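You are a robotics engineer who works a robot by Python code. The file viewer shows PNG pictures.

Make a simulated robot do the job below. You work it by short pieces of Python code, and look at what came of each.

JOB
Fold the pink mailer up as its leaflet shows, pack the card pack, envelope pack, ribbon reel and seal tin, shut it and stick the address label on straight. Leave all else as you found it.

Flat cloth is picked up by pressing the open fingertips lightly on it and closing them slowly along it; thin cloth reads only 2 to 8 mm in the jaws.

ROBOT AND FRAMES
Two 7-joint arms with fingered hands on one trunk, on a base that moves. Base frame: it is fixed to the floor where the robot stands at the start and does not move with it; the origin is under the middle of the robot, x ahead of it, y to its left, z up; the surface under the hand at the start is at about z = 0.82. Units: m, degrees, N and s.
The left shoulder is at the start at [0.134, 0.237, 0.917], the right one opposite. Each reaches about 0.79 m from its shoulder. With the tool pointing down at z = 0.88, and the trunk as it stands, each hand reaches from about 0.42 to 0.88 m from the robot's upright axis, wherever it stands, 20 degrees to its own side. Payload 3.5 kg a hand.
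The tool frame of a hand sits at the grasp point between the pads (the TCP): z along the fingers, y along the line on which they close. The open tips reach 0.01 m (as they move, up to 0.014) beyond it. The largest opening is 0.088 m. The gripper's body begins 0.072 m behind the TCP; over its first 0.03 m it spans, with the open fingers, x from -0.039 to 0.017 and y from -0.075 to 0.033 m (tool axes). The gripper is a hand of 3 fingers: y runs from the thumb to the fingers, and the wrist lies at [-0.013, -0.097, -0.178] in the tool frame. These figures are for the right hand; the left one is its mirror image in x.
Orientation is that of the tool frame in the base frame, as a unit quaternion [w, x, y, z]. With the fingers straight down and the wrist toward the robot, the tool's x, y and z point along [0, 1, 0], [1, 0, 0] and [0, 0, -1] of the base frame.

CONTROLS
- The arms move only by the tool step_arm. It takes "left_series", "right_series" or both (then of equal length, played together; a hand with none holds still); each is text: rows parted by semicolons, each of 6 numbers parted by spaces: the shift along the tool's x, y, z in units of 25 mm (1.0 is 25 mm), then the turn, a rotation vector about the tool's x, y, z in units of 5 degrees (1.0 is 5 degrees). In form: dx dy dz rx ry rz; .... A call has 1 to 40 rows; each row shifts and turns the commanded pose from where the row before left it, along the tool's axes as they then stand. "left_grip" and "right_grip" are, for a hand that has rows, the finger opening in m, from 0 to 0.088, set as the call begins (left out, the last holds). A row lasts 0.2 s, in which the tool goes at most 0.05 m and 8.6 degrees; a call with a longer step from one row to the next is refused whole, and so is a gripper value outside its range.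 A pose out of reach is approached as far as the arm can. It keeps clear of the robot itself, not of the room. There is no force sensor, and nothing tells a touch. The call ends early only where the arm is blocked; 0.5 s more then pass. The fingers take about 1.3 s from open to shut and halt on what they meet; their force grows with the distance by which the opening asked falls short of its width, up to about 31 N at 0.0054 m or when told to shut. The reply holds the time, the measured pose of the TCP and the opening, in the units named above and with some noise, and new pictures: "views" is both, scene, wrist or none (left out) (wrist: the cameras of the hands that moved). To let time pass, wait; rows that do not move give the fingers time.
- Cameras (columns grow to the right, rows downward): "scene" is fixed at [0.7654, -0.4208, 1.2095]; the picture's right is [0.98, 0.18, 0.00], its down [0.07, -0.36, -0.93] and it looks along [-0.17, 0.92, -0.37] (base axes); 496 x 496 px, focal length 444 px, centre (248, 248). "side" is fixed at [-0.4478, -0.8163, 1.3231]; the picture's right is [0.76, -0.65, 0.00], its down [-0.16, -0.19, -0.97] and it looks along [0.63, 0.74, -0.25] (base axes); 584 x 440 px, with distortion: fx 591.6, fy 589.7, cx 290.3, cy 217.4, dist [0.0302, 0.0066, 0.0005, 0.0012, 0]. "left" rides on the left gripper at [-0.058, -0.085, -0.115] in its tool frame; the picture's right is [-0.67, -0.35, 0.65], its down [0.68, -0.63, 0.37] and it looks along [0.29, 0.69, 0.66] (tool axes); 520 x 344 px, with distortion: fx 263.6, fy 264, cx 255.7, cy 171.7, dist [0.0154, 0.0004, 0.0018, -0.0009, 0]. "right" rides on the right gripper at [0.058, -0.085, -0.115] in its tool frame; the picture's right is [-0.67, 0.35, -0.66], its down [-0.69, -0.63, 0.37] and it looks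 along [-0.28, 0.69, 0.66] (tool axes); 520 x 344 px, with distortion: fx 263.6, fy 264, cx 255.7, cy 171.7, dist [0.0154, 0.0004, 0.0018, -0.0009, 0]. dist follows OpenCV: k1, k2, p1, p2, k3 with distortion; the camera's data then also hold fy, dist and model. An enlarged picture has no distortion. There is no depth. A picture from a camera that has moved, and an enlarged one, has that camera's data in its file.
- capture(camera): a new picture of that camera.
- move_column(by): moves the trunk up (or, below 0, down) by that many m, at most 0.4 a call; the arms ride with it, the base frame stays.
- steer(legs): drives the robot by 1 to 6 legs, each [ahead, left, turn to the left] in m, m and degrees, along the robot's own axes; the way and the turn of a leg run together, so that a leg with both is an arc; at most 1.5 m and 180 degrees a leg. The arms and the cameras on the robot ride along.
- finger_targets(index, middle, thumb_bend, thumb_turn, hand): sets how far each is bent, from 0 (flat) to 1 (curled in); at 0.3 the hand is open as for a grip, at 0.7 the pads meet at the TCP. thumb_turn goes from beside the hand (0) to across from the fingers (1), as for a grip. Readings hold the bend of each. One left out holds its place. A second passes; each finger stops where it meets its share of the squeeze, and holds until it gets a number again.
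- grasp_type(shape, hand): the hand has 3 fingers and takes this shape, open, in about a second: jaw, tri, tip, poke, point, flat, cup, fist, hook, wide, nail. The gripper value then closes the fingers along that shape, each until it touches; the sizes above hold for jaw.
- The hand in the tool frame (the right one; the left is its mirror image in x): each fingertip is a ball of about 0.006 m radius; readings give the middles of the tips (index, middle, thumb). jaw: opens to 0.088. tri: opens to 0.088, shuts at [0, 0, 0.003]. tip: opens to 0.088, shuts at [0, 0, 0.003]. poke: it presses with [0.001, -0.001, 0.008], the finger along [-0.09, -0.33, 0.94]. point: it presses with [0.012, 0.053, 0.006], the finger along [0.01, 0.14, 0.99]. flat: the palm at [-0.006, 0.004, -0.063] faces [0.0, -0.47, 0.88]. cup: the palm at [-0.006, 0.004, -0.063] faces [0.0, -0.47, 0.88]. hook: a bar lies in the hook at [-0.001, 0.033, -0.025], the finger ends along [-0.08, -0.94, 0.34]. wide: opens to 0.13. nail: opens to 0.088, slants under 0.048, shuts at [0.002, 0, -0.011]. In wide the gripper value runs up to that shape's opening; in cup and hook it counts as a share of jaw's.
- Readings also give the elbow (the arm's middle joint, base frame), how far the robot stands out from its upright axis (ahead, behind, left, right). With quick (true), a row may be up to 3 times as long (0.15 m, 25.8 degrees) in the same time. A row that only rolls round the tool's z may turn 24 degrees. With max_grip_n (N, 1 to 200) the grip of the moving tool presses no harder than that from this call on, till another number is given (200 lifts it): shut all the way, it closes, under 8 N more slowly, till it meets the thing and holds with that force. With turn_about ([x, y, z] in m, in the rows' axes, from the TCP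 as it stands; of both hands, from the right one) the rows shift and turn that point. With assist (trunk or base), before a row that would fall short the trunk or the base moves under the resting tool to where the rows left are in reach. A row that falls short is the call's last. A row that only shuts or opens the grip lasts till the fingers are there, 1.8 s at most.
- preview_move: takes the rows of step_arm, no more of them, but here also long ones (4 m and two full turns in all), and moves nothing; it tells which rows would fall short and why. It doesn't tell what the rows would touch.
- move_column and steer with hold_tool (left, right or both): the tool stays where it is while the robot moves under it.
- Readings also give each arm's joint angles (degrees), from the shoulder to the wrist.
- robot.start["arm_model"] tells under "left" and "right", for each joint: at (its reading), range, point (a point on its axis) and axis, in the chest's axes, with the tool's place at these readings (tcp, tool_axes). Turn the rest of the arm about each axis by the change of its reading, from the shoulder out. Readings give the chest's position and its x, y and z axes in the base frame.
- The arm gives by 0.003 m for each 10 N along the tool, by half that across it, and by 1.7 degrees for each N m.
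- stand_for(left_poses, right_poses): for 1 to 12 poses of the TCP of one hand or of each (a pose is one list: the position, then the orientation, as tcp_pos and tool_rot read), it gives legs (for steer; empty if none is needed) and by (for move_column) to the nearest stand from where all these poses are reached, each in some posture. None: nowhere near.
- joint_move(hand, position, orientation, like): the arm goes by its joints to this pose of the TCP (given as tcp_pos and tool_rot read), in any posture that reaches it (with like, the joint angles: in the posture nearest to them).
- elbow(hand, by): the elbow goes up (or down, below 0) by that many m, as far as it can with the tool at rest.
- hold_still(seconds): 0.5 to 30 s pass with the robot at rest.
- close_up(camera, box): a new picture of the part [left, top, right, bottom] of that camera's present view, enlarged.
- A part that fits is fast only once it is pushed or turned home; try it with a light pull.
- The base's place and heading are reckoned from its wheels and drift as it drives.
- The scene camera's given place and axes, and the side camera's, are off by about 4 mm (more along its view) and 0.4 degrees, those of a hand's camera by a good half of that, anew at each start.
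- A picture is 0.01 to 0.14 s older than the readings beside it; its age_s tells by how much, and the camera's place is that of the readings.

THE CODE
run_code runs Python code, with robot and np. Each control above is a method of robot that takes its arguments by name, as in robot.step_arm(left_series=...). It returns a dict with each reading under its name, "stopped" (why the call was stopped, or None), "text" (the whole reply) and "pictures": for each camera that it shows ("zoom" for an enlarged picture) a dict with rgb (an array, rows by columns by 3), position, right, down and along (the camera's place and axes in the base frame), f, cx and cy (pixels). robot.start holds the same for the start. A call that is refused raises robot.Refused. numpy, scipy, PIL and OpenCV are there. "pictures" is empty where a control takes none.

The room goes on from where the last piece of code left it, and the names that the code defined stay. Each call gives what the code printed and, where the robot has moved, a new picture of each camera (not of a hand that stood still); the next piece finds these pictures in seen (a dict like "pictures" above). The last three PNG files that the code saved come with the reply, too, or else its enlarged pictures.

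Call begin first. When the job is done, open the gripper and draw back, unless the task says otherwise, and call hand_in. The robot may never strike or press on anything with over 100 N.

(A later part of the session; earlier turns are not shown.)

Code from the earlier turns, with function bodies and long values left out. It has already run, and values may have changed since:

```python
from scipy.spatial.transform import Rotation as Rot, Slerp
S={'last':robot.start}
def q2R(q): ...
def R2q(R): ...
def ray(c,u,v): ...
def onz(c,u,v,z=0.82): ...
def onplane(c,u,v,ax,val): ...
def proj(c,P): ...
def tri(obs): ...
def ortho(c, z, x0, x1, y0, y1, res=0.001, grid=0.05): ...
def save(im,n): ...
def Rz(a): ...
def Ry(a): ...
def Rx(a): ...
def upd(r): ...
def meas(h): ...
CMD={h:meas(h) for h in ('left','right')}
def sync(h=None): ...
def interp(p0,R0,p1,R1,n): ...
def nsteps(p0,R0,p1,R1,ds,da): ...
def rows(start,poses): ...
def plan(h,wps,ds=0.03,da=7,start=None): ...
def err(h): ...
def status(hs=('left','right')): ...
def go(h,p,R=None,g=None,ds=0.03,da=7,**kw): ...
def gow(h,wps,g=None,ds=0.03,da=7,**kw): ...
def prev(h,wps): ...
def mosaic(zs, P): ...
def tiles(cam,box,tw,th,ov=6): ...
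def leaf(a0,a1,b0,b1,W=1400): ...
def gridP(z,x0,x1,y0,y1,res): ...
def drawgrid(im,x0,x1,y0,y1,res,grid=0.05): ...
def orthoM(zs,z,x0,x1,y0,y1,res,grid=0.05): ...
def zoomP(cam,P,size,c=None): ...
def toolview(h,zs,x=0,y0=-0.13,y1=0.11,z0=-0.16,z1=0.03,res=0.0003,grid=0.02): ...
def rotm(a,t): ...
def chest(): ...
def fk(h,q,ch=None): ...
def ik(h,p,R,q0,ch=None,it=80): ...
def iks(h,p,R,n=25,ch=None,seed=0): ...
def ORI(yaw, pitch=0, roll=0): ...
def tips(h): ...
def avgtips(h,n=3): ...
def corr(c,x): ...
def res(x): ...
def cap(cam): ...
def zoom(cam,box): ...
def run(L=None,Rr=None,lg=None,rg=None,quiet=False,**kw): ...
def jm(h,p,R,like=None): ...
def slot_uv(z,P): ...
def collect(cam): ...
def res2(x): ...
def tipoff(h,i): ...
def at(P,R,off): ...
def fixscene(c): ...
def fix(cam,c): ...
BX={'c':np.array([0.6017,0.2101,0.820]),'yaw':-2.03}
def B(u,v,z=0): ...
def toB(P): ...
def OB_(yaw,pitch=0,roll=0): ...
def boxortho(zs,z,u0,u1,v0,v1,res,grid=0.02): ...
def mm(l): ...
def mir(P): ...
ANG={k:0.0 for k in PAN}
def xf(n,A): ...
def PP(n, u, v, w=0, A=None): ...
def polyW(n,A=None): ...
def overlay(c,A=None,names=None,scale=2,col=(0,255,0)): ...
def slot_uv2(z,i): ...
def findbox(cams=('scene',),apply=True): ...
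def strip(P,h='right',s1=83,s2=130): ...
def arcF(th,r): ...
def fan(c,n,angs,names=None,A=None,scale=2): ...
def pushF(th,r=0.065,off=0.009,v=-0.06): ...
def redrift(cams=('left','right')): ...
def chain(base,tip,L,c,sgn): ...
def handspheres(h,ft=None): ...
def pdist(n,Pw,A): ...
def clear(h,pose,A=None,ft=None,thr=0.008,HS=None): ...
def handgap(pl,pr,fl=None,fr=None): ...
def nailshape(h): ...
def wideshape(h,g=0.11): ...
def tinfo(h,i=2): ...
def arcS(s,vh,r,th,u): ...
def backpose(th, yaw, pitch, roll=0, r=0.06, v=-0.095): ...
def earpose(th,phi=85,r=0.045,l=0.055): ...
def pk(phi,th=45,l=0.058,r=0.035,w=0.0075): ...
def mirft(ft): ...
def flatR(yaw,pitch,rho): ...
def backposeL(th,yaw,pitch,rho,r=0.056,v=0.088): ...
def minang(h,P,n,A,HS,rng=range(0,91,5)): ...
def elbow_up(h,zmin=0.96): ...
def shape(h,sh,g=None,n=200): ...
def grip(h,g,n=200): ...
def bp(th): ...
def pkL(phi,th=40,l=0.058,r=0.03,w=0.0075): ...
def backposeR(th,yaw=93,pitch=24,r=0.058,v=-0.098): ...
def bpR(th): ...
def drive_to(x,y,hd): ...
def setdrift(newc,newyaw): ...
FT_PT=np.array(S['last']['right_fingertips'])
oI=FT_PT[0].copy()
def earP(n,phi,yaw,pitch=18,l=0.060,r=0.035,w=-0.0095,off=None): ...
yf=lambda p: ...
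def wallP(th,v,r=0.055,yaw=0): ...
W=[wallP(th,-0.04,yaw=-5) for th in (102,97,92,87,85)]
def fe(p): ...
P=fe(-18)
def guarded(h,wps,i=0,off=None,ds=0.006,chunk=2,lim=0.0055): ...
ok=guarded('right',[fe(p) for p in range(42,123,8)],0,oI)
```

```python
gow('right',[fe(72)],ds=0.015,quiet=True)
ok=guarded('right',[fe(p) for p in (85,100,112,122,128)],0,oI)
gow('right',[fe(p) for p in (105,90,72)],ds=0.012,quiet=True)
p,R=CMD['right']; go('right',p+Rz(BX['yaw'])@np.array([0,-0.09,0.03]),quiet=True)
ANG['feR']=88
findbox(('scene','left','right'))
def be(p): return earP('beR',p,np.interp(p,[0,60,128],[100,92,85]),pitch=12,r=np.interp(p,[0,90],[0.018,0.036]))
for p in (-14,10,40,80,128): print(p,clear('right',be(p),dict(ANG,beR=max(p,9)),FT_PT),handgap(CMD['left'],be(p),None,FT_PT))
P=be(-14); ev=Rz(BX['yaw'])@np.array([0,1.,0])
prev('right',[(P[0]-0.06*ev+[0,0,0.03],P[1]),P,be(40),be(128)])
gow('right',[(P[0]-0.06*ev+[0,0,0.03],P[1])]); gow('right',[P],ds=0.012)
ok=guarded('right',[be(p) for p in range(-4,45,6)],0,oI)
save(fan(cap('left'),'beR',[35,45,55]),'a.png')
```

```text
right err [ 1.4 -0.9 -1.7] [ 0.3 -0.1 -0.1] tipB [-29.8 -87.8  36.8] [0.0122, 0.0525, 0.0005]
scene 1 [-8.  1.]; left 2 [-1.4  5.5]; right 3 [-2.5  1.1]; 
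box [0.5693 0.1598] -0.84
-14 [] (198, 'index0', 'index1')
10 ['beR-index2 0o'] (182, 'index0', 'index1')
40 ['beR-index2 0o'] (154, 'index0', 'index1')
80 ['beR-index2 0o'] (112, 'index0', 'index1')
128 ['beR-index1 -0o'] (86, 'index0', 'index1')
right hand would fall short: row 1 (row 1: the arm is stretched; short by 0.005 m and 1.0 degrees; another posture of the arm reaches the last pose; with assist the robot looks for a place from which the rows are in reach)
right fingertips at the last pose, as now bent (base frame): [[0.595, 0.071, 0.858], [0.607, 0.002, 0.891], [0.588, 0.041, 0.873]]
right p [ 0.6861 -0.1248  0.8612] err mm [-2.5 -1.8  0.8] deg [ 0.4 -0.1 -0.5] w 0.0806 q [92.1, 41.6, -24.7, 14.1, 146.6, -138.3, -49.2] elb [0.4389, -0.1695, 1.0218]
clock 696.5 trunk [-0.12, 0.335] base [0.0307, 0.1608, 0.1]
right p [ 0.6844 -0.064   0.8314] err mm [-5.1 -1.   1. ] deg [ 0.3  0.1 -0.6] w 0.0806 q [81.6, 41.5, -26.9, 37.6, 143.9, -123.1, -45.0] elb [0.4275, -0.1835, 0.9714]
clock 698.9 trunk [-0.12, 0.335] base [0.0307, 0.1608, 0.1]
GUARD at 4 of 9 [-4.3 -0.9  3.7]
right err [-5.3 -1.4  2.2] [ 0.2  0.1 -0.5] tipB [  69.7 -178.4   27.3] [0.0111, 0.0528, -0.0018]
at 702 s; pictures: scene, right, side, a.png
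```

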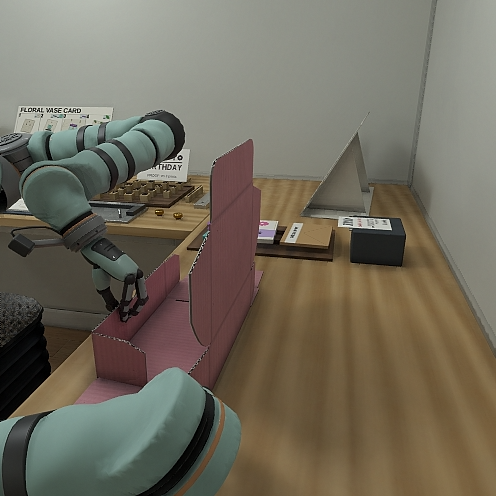

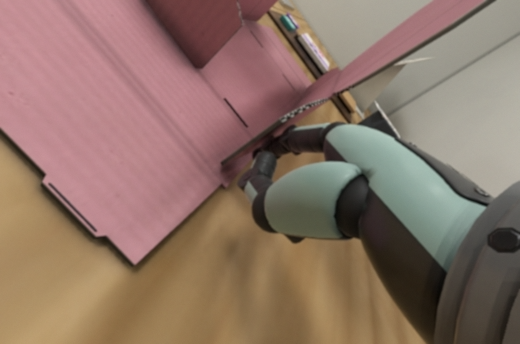

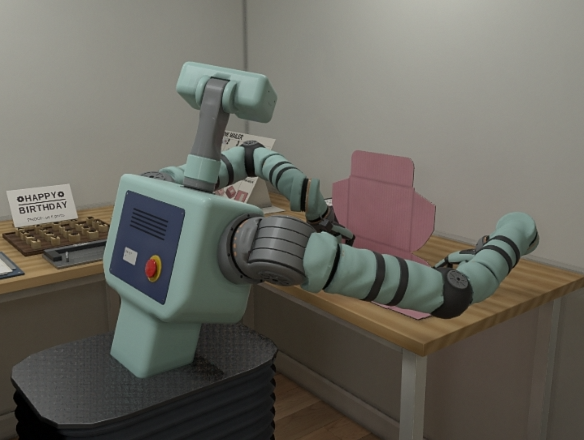

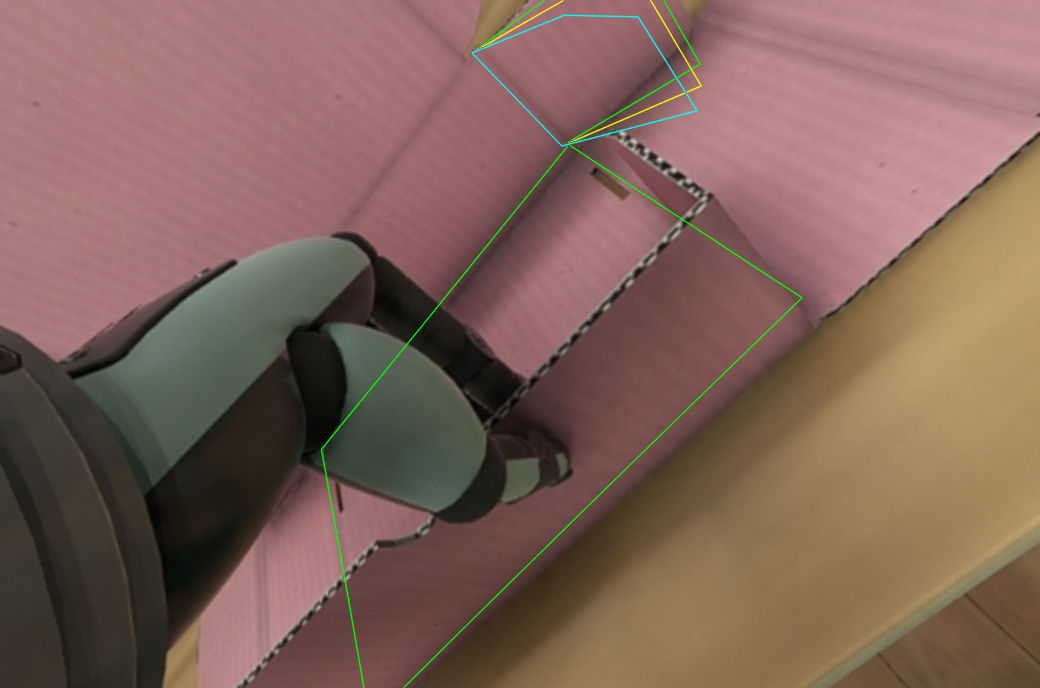

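```python
def avgmeas(h,n=3):
    ps=[];Rs=[]
    for i in range(n):
        upd(robot.hold_still(seconds=0.5)); p,R=meas(h); ps.append(p); Rs.append(R)
    return np.mean(ps,0),Rot.from_matrix(Rs).mean().as_matrix()
CMD['right']=avgmeas('right',1)
findbox(('scene','left','right'))
save(fan(cap('right'),'beR',[15,25,35]),'a.png')
save(overlay(cap('scene'),ANG,['base','back','lid','front','feR','feL']),'b.png')
save(zoomP('right',PP('beR',0.083,-0.19,0,dict(ANG,beR=20)),130)['rgb'],'c.png')
```

```text
left 2 [-10.5  -0.7]; right 1 [ 0.2 -4.8]; right 2 [-7.  -5.9]; 
box [0.5647 0.1565] -2.72
at 703 s; pictures: scene, side, a.png, b.png, c.png
```

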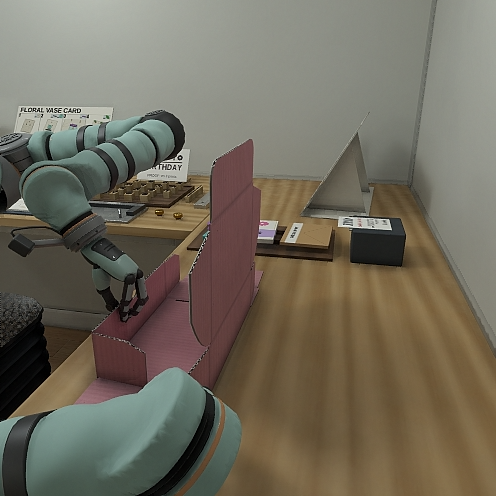

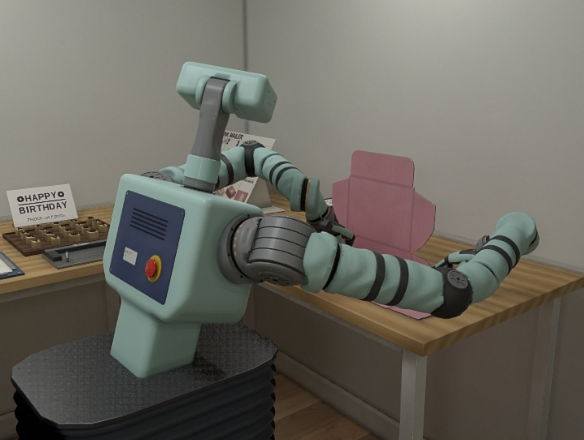

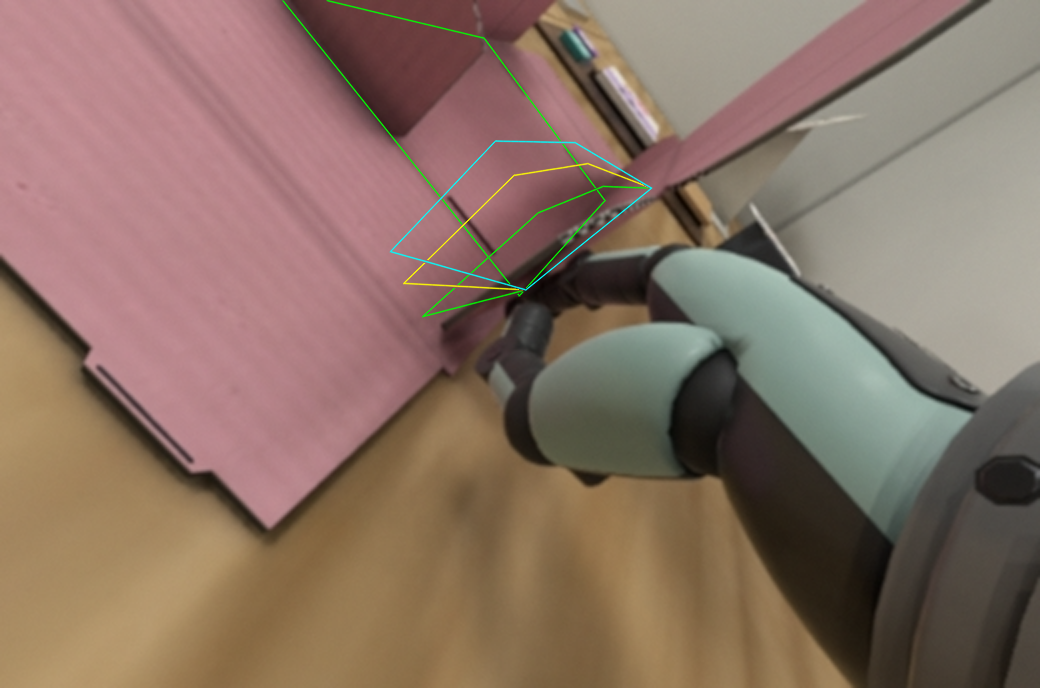

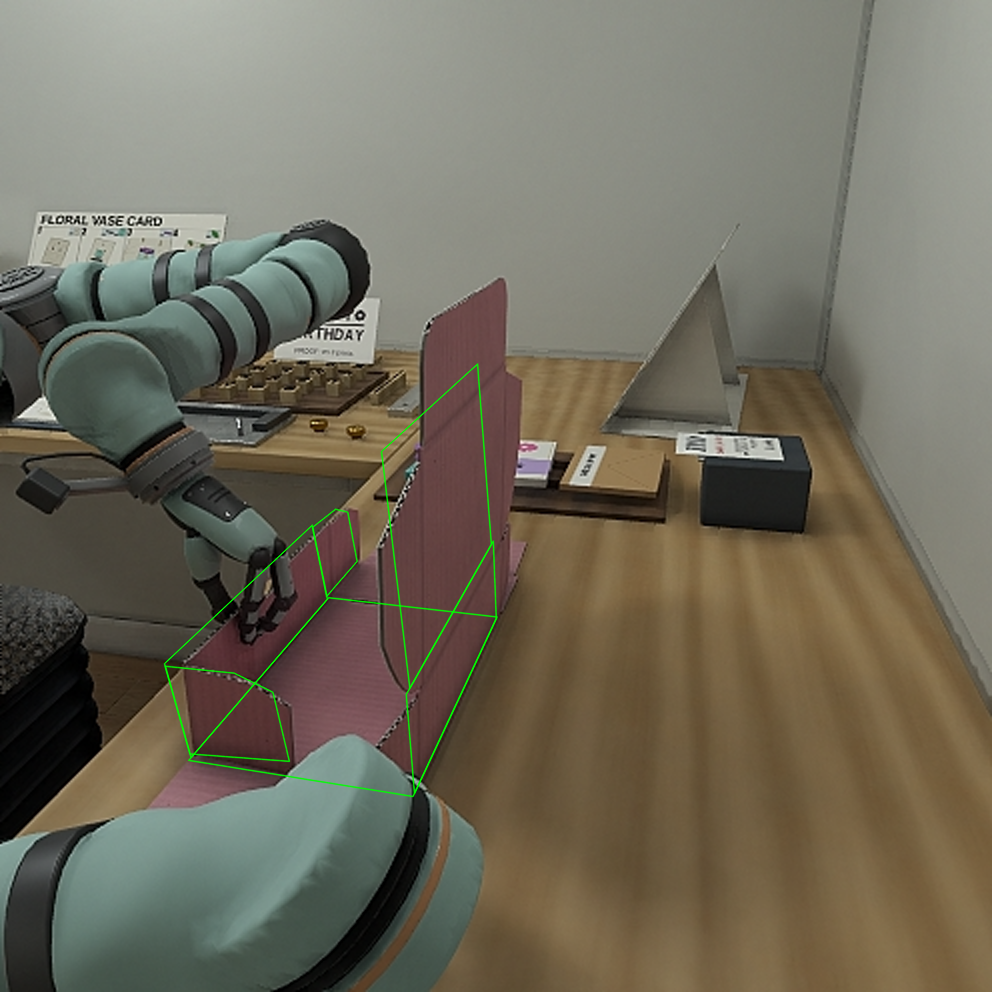

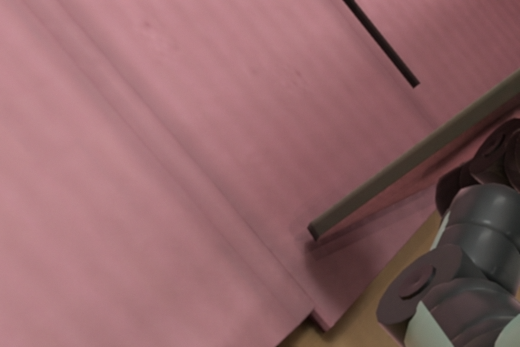

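```python
p,R=CMD['right']; go('right',p+np.array([0.02,0,0]),ds=0.008,quiet=True)
grip('left',0.035); go('left',CMD['left'][0]+[0,0,0.07],ds=0.015,quiet=True)
go('left',B(-0.03,0.12,0.17),OB_(-50),quiet=True)
go('left',B(-0.005,0.12,0.16),OB_(-85),quiet=True)
wideshape('left')
findbox(('scene','left','right'))
ANG['front']=91
def floorhold(h,u,v,yaw,z=-0.003):
    gow(h,[(B(u,v,0.14),OB_(yaw)),(B(u,v,0.02),OB_(yaw))],quiet=True); go(h,B(u,v,z),ds=0.006)
floorhold('left',-0.005,0.06,-85)
findbox(('scene','left','right'))
save(overlay(cap('left'),ANG,['base','back','front','feR','feL','beR']),'a.png')
```

```text
left [[-0.0048, 0.0592, -0.0043], [0.0087, 0.0613, -0.0023], [-0.0002, -0.0622, -0.0048]]
left 0 [2.  1.6]; left 1 [0.8 2.1]; left 2 [1.3 3.1]; right 2 [ 0.7 -0.7]; 
box [0.566 0.158] -2.85
left p [0.5663 0.2178 0.8232] err mm [ 2.3 -0.4  6.2] deg [-1.  -0.4  0.1] w 0.1109 q [71.9, 45.4, -41.7, 98.1, 114.2, -87.2, -4.7] elb [0.3977, 0.5378, 0.928]
clock 714.9 trunk [-0.12, 0.335] base [0.0307, 0.1608, 0.1]
right 2 [-0.6 -1.8]; too few
at 715 s; pictures: scene, right, left, side, a.png
```

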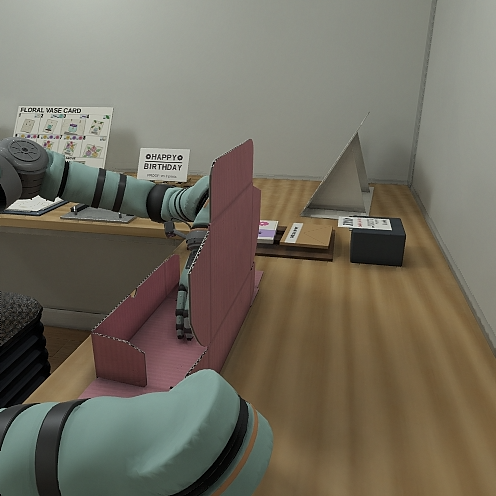

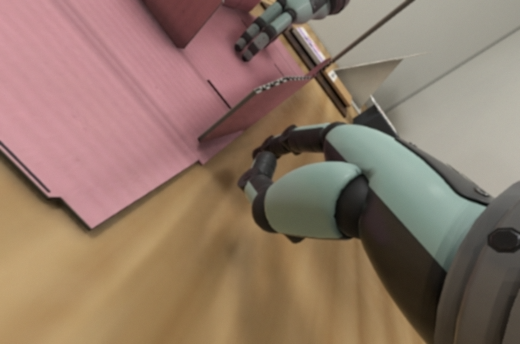

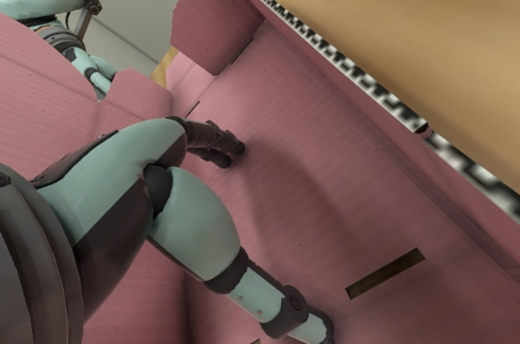

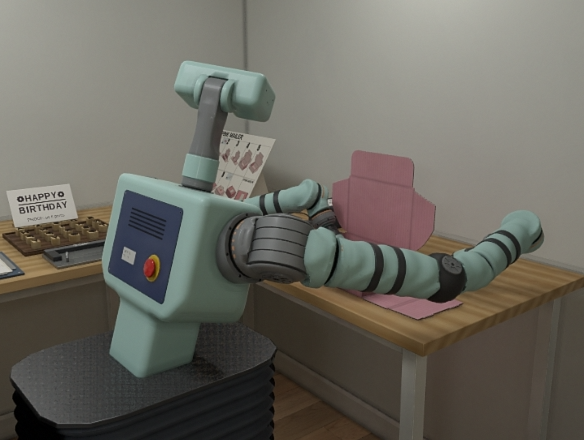

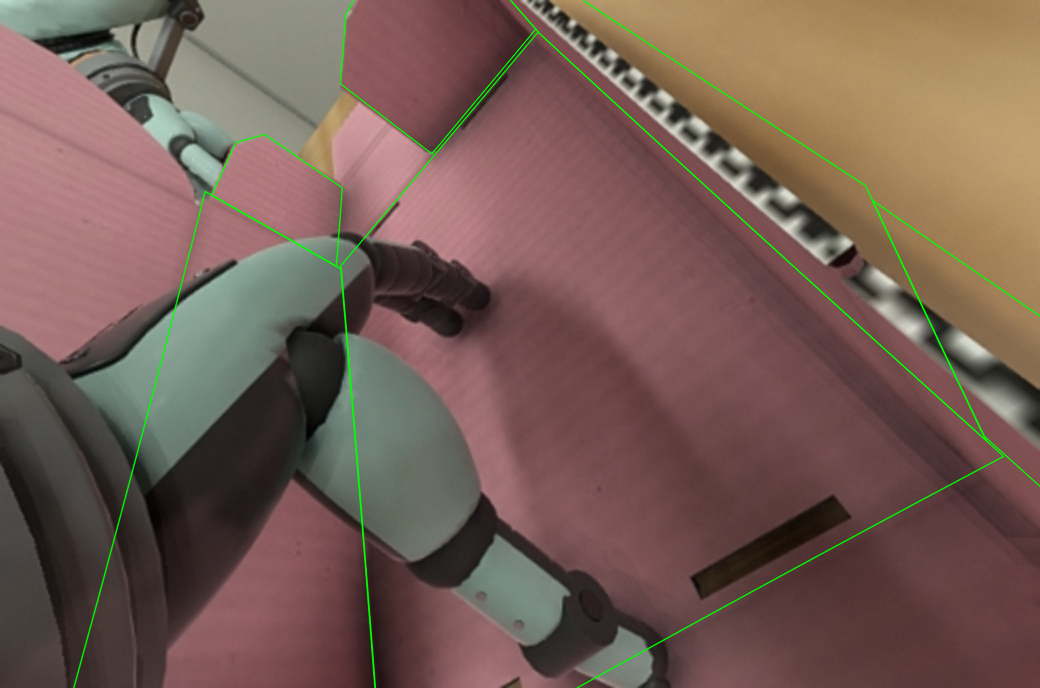

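```python
ANG['front']=93
def be(p): return earP('beR',p,np.interp(p,[0,60,128],[98,92,85]),pitch=12,r=np.interp(p,[10,90],[0.016,0.036]))
ok=guarded('right',[be(p) for p in range(-4,41,4)],0,oI,ds=0.004,chunk=3)
save(fan(cap('left'),'beR',[30,40,50]),'a.png')
```

```text
right err [ 1.6  0.9 -1.8] [-0.2 -0.1 -0.2] tipB [  49.6 -167.8   22.3] [0.0117, 0.0521, 0.0006]
at 722 s; pictures: scene, right, side, a.png
```

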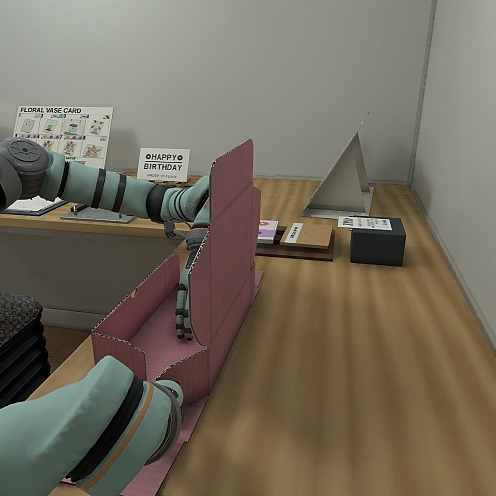

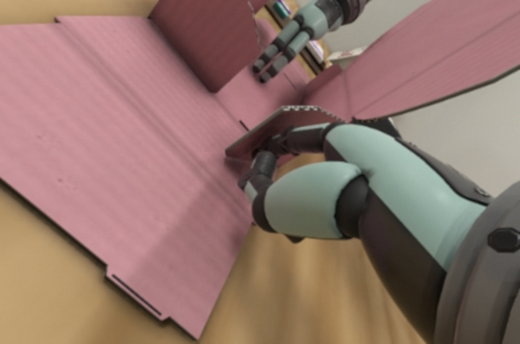

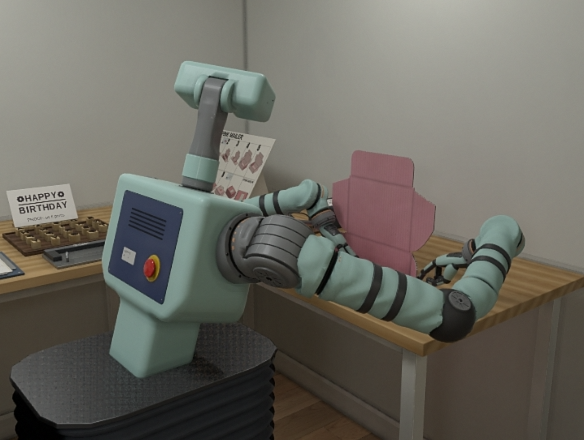

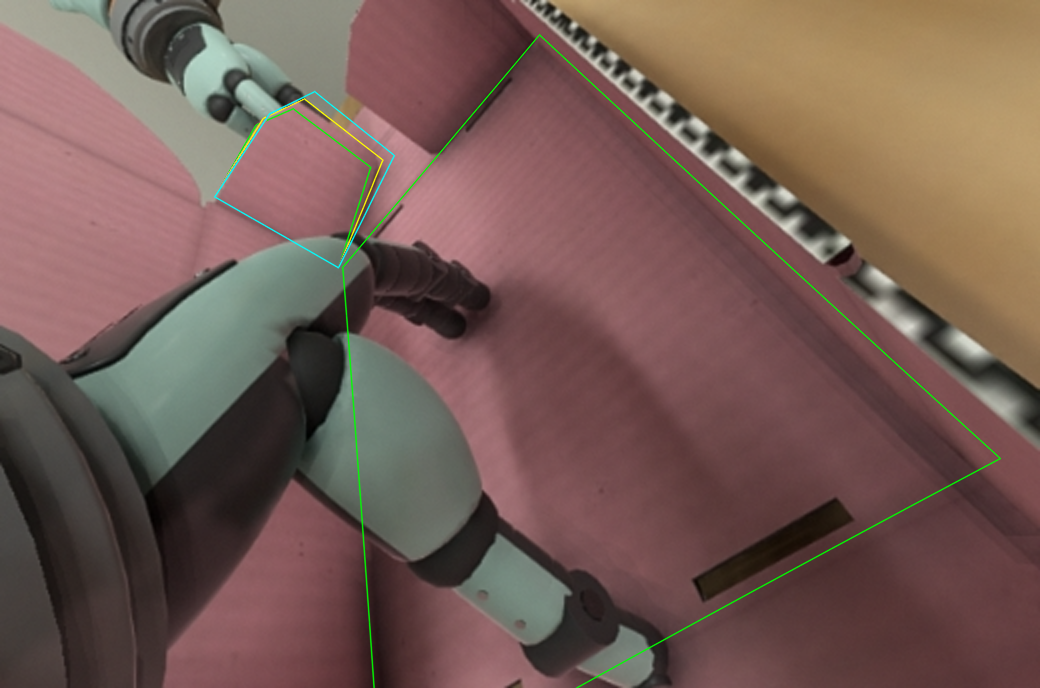

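```python
status(['right'])
ok=guarded('right',[be(p) for p in range(48,129,8)],0,oI)
status(['right'])
a=fan(cap('left'),'beR',[120,130],scale=1)
if ok:
    upd(robot.hold_still(seconds=0.5))
    gow('right',[be(p) for p in (105,90,72)],ds=0.012,quiet=True)
    p,R=CMD['right']; go('right',p+Rz(BX['yaw'])@np.array([-0.02,-0.07,0.05]),quiet=True)
    go('right',B(-0.02,-0.24,0.17),OB_(78),quiet=True)
    wideshape('right')
    ANG['beR']=88
    save(fan(cap('left'),'beR',[80,90,100]),'b.png'); save(overlay(cap('right'),ANG,['base','back','front','feR','feL','beR','beL']),'c.png')
```

```text
right p [ 0.6197 -0.063   0.8322] err mm [ 1.6  0.9 -1.8] deg [-0.2 -0.1 -0.2] w 0.0806 q [61.4, 51.6, -19.1, 76.1, 138.3, -108.1, -30.5] elb [0.3647, -0.2604, 0.9145]
clock 722.3 trunk [-0.12, 0.335] base [0.0307, 0.1608, 0.1]
right err [ 1.5  0.6 -0.7] [ 0.2 -0.2 -0. ] tipB [ 26.7 -86.8  35.7] [0.0121, 0.0521, 0.0003]
right p [0.5934 0.0178 0.845 ] err mm [ 1.5  0.6 -0.7] deg [ 0.2 -0.2 -0. ] w 0.0 q [58.4, 49.4, -20.7, 95.2, 122.5, -91.8, -14.8] elb [0.356, -0.2537, 0.8976]
clock 729.9 trunk [-0.12, 0.335] base [0.0307, 0.1607, 0.1]
right [[0.0053, 0.0603, -0.0044], [-0.0091, 0.0592, -0.0032], [-0.0001, -0.0609, -0.0037]]
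at 737 s; pictures: scene, right, side, b.png, c.png
```

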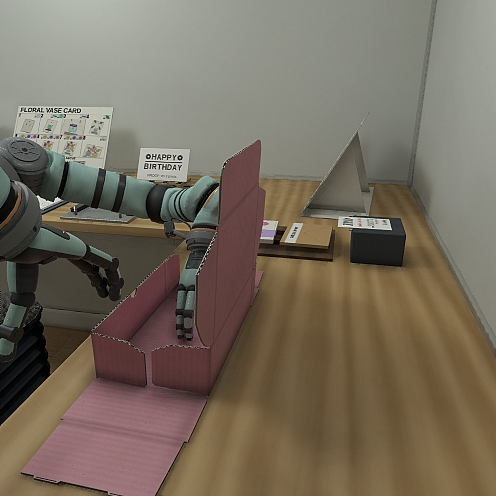

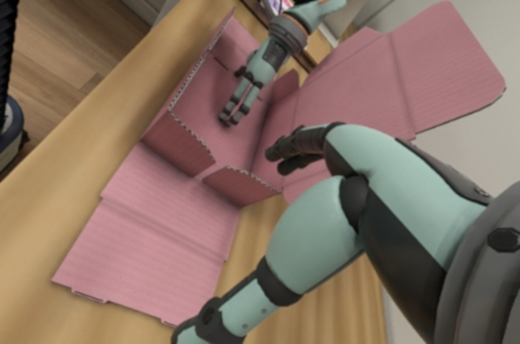

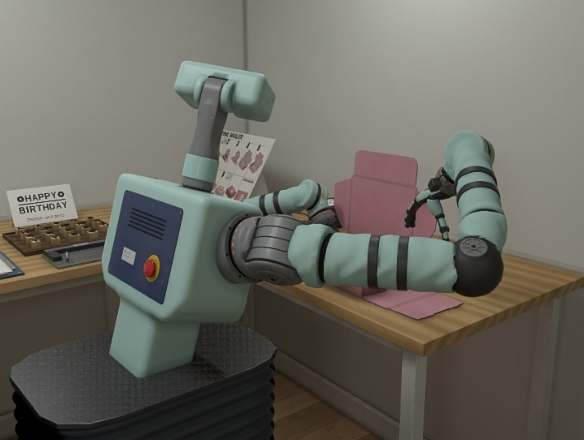

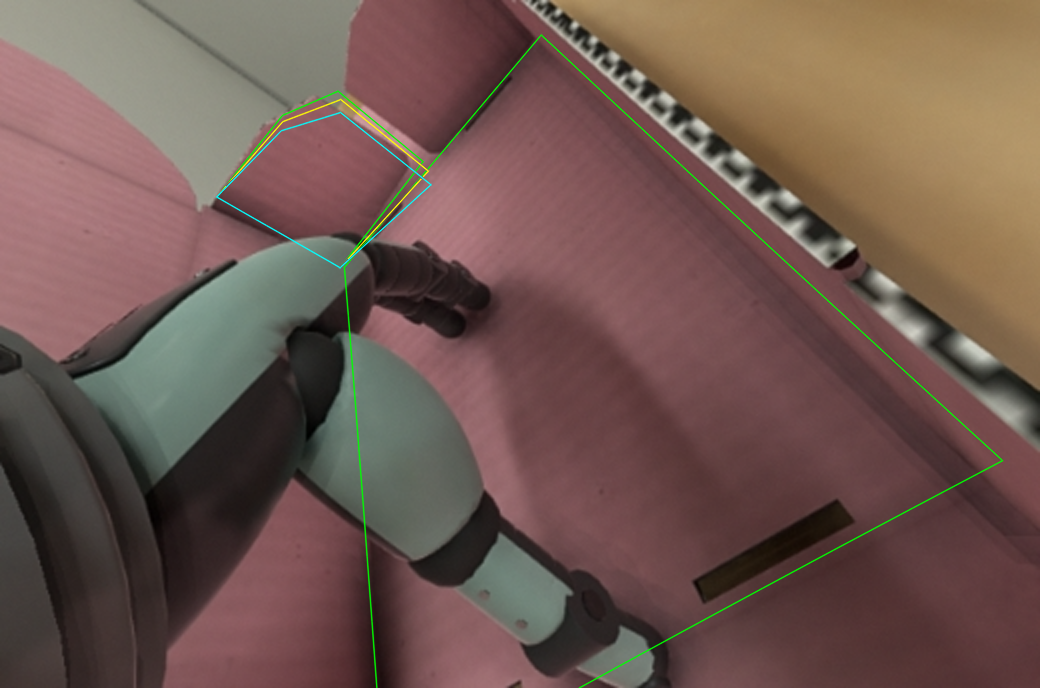

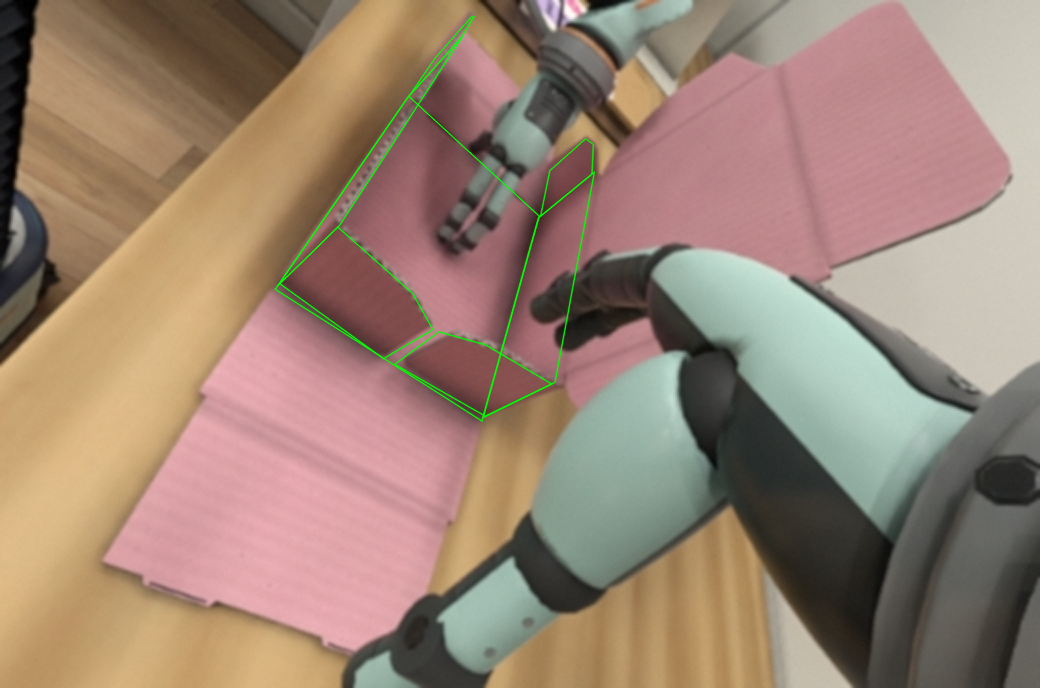

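```python
ANG['back']=90
go('left',CMD['left'][0]+[0,0,0.03],ds=0.008,quiet=True)
go('left',B(-0.005,0.10,0.13),quiet=True)
go('left',B(-0.04,0.30,0.16),OB_(-78,10),quiet=True)
shape('left','point'); print(S['last']['left_fingertips'])
print(clear('right',(B(-0.005,-0.025,0.003),OB_(85))))
findbox(('scene','left','right'))
floorhold('right',-0.005,-0.025,85); elbow_up('right',0.94)
oIL=oI*[-1,1,1]; FT_PTL=mirft(FT_PT)
def feL(p): return earP('feL',p,np.interp(p,[0,120],[76,88]),pitch=12,r=np.interp(p,[5,90],[0.016,0.038]))
for p in (-18,0,40,128): print(p,clear('left',feL(p),dict(ANG,feL=max(p,0)),FT_PTL),handgap(feL(p),CMD['right'],FT_PTL))
P=feL(-18)
gow('left',[(P[0]+[0,0,0.08],P[1]),P],ds=0.02)
ok=guarded('left',[feL(p) for p in range(-10,39,4)],0,oIL,ds=0.004,chunk=3)
save(fan(cap('right'),'feL',[28,38,48]),'a.png')
```

```text
[[-0.0121, 0.0531, -0.0002], [0.0083, -0.0064, -0.0483], [-0.0151, 0.0261, -0.0216]]
['base-middle2 -3i', 'table-middle2 -0']
scene 1 [1.1 0.3]; left 0 [0.6 0.2]; left 1 [0.7 0.7]; left 2 [ 0.9 -2.6]; right 0 [0.5 0.9]; right 1 [-0.3  0.7]; 
box [0.5665 0.158 ] -2.92
right p [0.56   0.1327 0.8237] err mm [-0.2 -0.6  6.7] deg [ 0.9 -0.4 -0.1] w 0.1102 q [70.5, 40.1, -39.5, 100.0, 106.0, -89.1, 5.9] elb [0.4011, -0.1926, 0.9137]
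clock 749.0 trunk [-0.12, 0.335] base [0.0307, 0.1607, 0.1]
elbow right [0.4079, -0.2095, 0.9484] [76.8, 46.5, -49.7, 100.6, 108.2, -77.3, 2.6]
-18 [] (155, 'index2', 'index1')
0 ['feL-index2 0o'] (150, 'index2', 'index1')
40 ['feL-index2 0o'] (126, 'index2', 'index1')
128 ['feL-index1 -0o'] (46, 'index2', 'index1')
left p [0.4742 0.3876 0.8267] err mm [ 3.9  1.  -2.3] deg [ 0.1  0.2 -0.4] w 0.0 q [29.5, 75.2, -9.7, 120.3, 130.5, -72.3, -24.4] elb [0.2224, 0.6802, 0.9455]
clock 753.3 trunk [-0.12, 0.335] base [0.0307, 0.1607, 0.1]
left err [ 1.9 -1.7 -1.5] [-0.1  0.  -0.4] tipB [-47.3 167.7  23.9] [-0.0115, 0.0529, 0.0002]
at 761 s; pictures: scene, right, left, side, a.png
```

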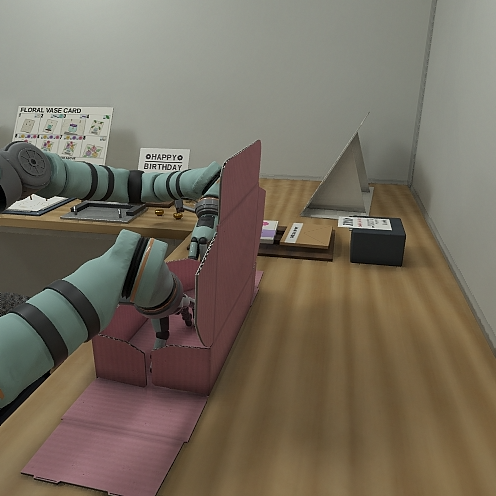

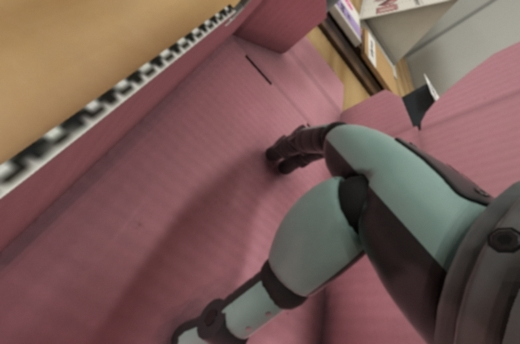

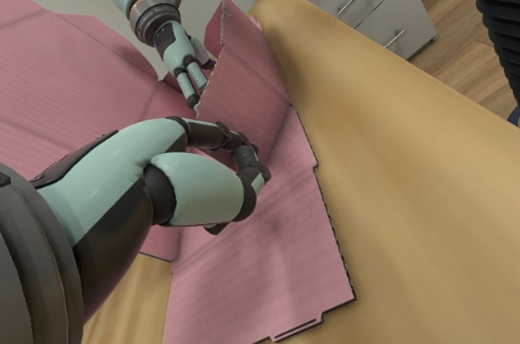

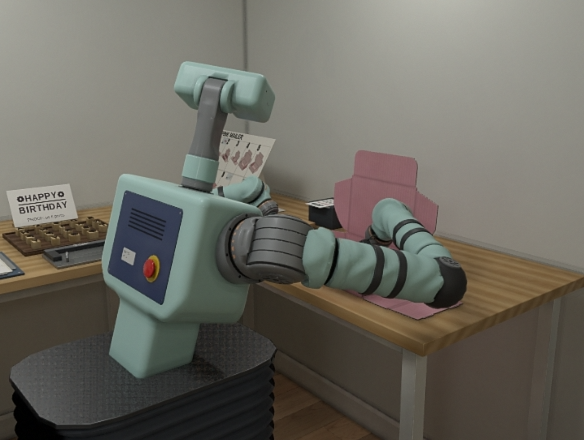

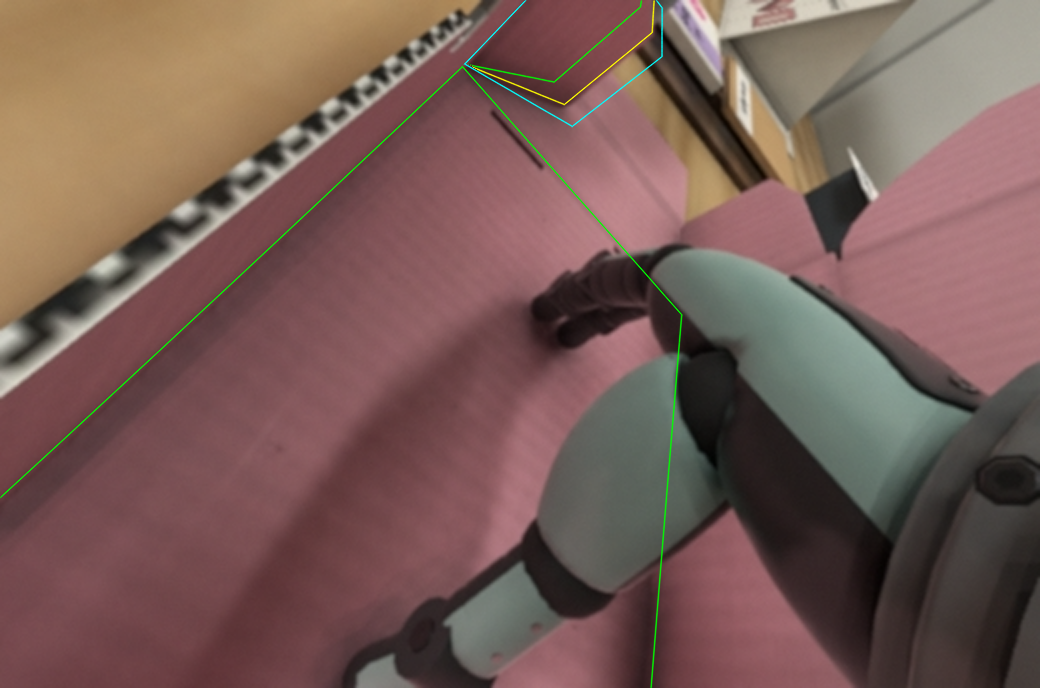

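```python
ok=guarded('left',[feL(p) for p in range(48,129,8)],0,oIL); status(['left'])
if ok:
    upd(robot.hold_still(seconds=0.5))
    gow('left',[feL(p) for p in (105,90,72)],ds=0.012,quiet=True)
    p,R=CMD['left']; ev=Rz(BX['yaw'])@np.array([0,1.,0]); go('left',p+0.085*ev+[0,0,0.03],quiet=True)
    ANG['feL']=88
    save(fan(cap('right'),'feL',[80,90,100]),'b.png')
    elbow_up('left',0.97)
    def beL(p): return earP('beL',p,np.interp(p,[0,60,128],[95,90,85]),pitch=12,r=np.interp(p,[5,90],[0.016,0.036]))
    P=beL(-14)
    for p in (-14,3,40,128): print(p,clear('left',beL(p),dict(ANG,beL=max(p,3)),FT_PTL),handgap(beL(p),CMD['right'],FT_PTL))
    r=prev('left',[(P[0]+0.04*ev+[0,0,0.035],P[1]),P,beL(40),beL(128)])
```

```text
left err [ 3.2 -0.8 -0.7] [-0.1 -0.1  0. ] tipB [-21.8  86.3  37.4] [-0.0118, 0.0527, -0.0004]
left p [0.5617 0.2966 0.846 ] err mm [ 3.2 -0.8 -0.7] deg [-0.1 -0.1  0. ] w 0.0 q [61.7, 56.2, -30.1, 98.7, 131.6, -86.9, -22.3] elb [0.3542, 0.5966, 0.9273]
clock 768.1 trunk [-0.12, 0.335] base [0.0307, 0.1607, 0.1]
elbow left [0.2971, 0.6601, 0.9875] [56.7, 76.0, -28.8, 90.8, 152.0, -90.3, -38.0]
-14 [] (149, 'index2', 'middle1')
3 ['beL-index1 -0o'] (144, 'index2', 'middle1')
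40 ['beL-index2 0o'] (122, 'index2', 'middle1')
128 ['beL-index1 0o'] (41, 'index2', 'middle1')
left hand would fall short: row 1 (row 1: the arm is stretched; short by 0.006 m and 0.0 degrees; another posture of the arm reaches the last pose; with assist the robot looks for a place from which the rows are in reach)
left fingertips at the last pose, as now bent (base frame): [[0.599, 0.243, 0.858], [0.617, 0.311, 0.892], [0.595, 0.274, 0.874]]
at 773 s; pictures: scene, left, side, b.png
```

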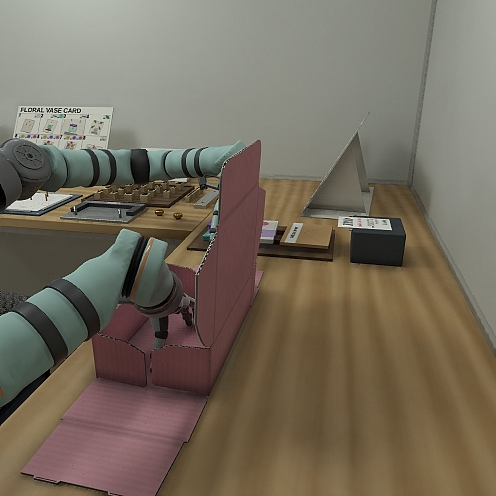

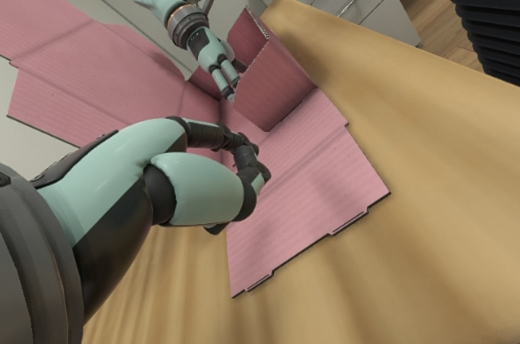

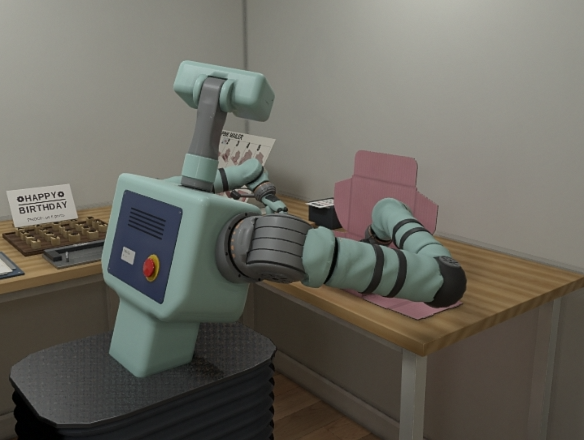

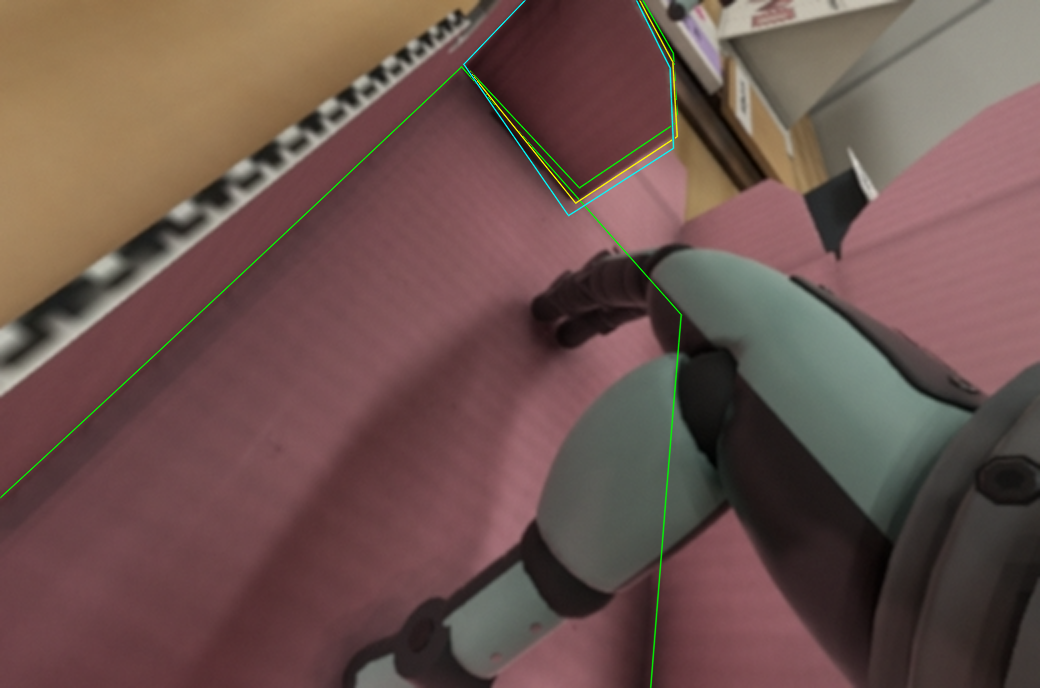

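```python
def beL(p): return earP('beL',p,np.interp(p,[0,60,128],[88,88,85]),pitch=12,r=np.interp(p,[5,90],[0.016,0.036]))
P=beL(-16); print(clear('left',P,ANG,FT_PTL))
A1=(P[0]+0.035*ev+[-0.04,0,0.012],P[1]); A2=(P[0]+0.03*ev+[0,0,0.005],P[1])
r=prev('left',[A1,A2,P,beL(40),beL(128)])
if 'short' not in r['text']:
    gow('left',[A1,A2,P],ds=0.015)
    ok=guarded('left',[beL(p) for p in range(-8,41,4)],0,oIL,ds=0.004,chunk=3,lim=0.0065)
    save(fan(cap('right'),'beL',[30,40,50]),'a.png')
```

```text
[]
every row is in reach
left fingertips at the last pose, as now bent (base frame): [[0.599, 0.243, 0.858], [0.617, 0.311, 0.892], [0.595, 0.274, 0.873]]
left p [0.6947 0.376  0.8269] err mm [ 1.4  0.8 -0.7] deg [ 0.2 -0.1 -0.1] w 0.0 q [80.4, 43.8, -33.7, 42.5, 141.9, -108.6, -46.1] elb [0.4198, 0.5188, 0.9655]
clock 776.4 trunk [-0.12, 0.335] base [0.0307, 0.1607, 0.1]
left err [ 1.9  1.5 -0.8] [ 0.2 -0.1 -0.1] tipB [ 49.9 169.3  26.1] [-0.0123, 0.0535, -0.0002]
at 784 s; pictures: scene, left, side, a.png
```

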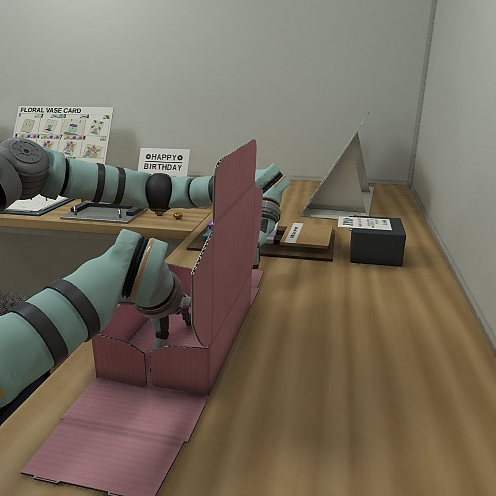

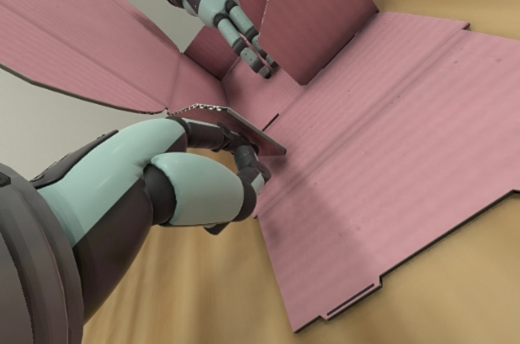

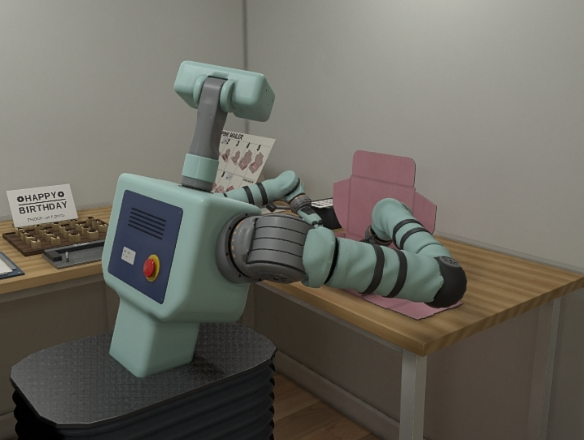

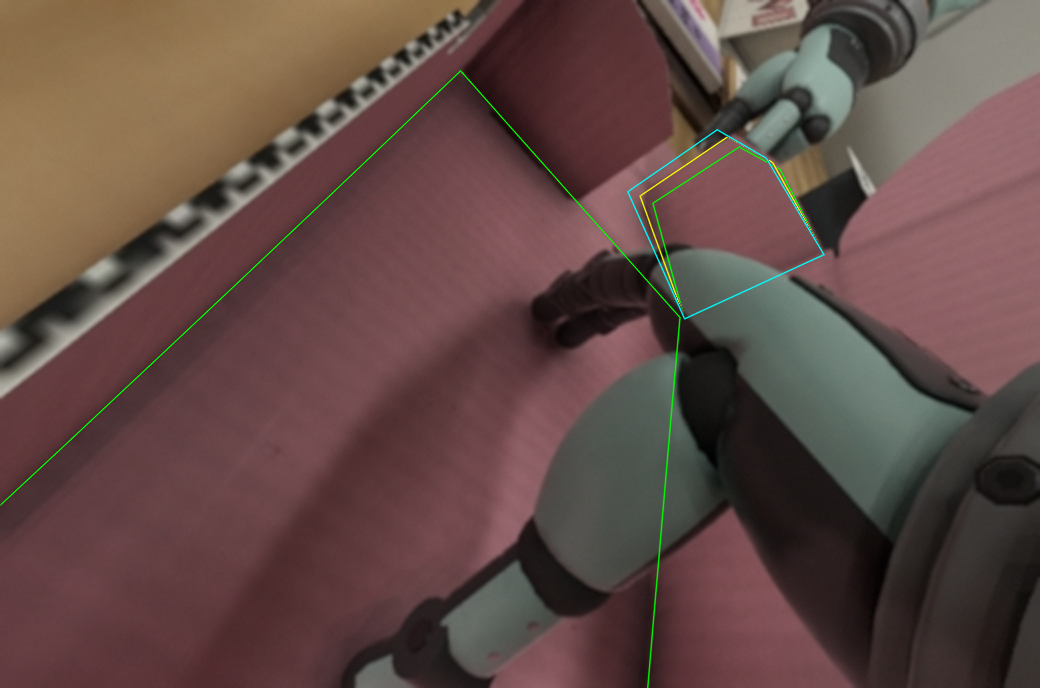

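```python
ok=guarded('left',[beL(p) for p in range(48,129,8)],0,oIL,lim=0.0065); status(['left'])
if ok:
    upd(robot.hold_still(seconds=0.5))
    gow('left',[beL(p) for p in (105,90,72)],ds=0.012,quiet=True)
    p,R=CMD['left']; go('left',p+0.07*ev+[-0.02,0,0.05],quiet=True)
    go('left',B(-0.01,0.22,0.17),OB_(-80),quiet=True)
    ANG['beL']=88
    nailshape('left')
    findbox(('scene','left','right'))
    save(overlay(cap('left'),ANG,['base','back','front','feR','feL','beR','beL','rollL']),'c.png')
```

```text
left err [ 0.6 -0.4 -2.5] [ 0.2 -0.1 -0.1] tipB [27.4 86.8 35.8] [-0.0117, 0.0524, 0.0]
left p [0.6082 0.295  0.8451] err mm [ 0.6 -0.4 -2.5] deg [ 0.2 -0.1 -0.1] w 0.0001 q [67.3, 52.0, -32.6, 86.9, 130.7, -88.0, -24.9] elb [0.3745, 0.5694, 0.9323]
clock 791.5 trunk [-0.12, 0.335] base [0.0307, 0.1607, 0.1]
left [[-0.005, -0.0111, -0.0309], [0.0072, -0.0108, -0.0377], [0.0003, -0.0292, -0.0105]]
scene 2 [24.3 -4. ]; left 0 [21.   3.6]; 
box [0.5891 0.1561] -2.14
at 800 s; pictures: scene, left, side, c.png
```

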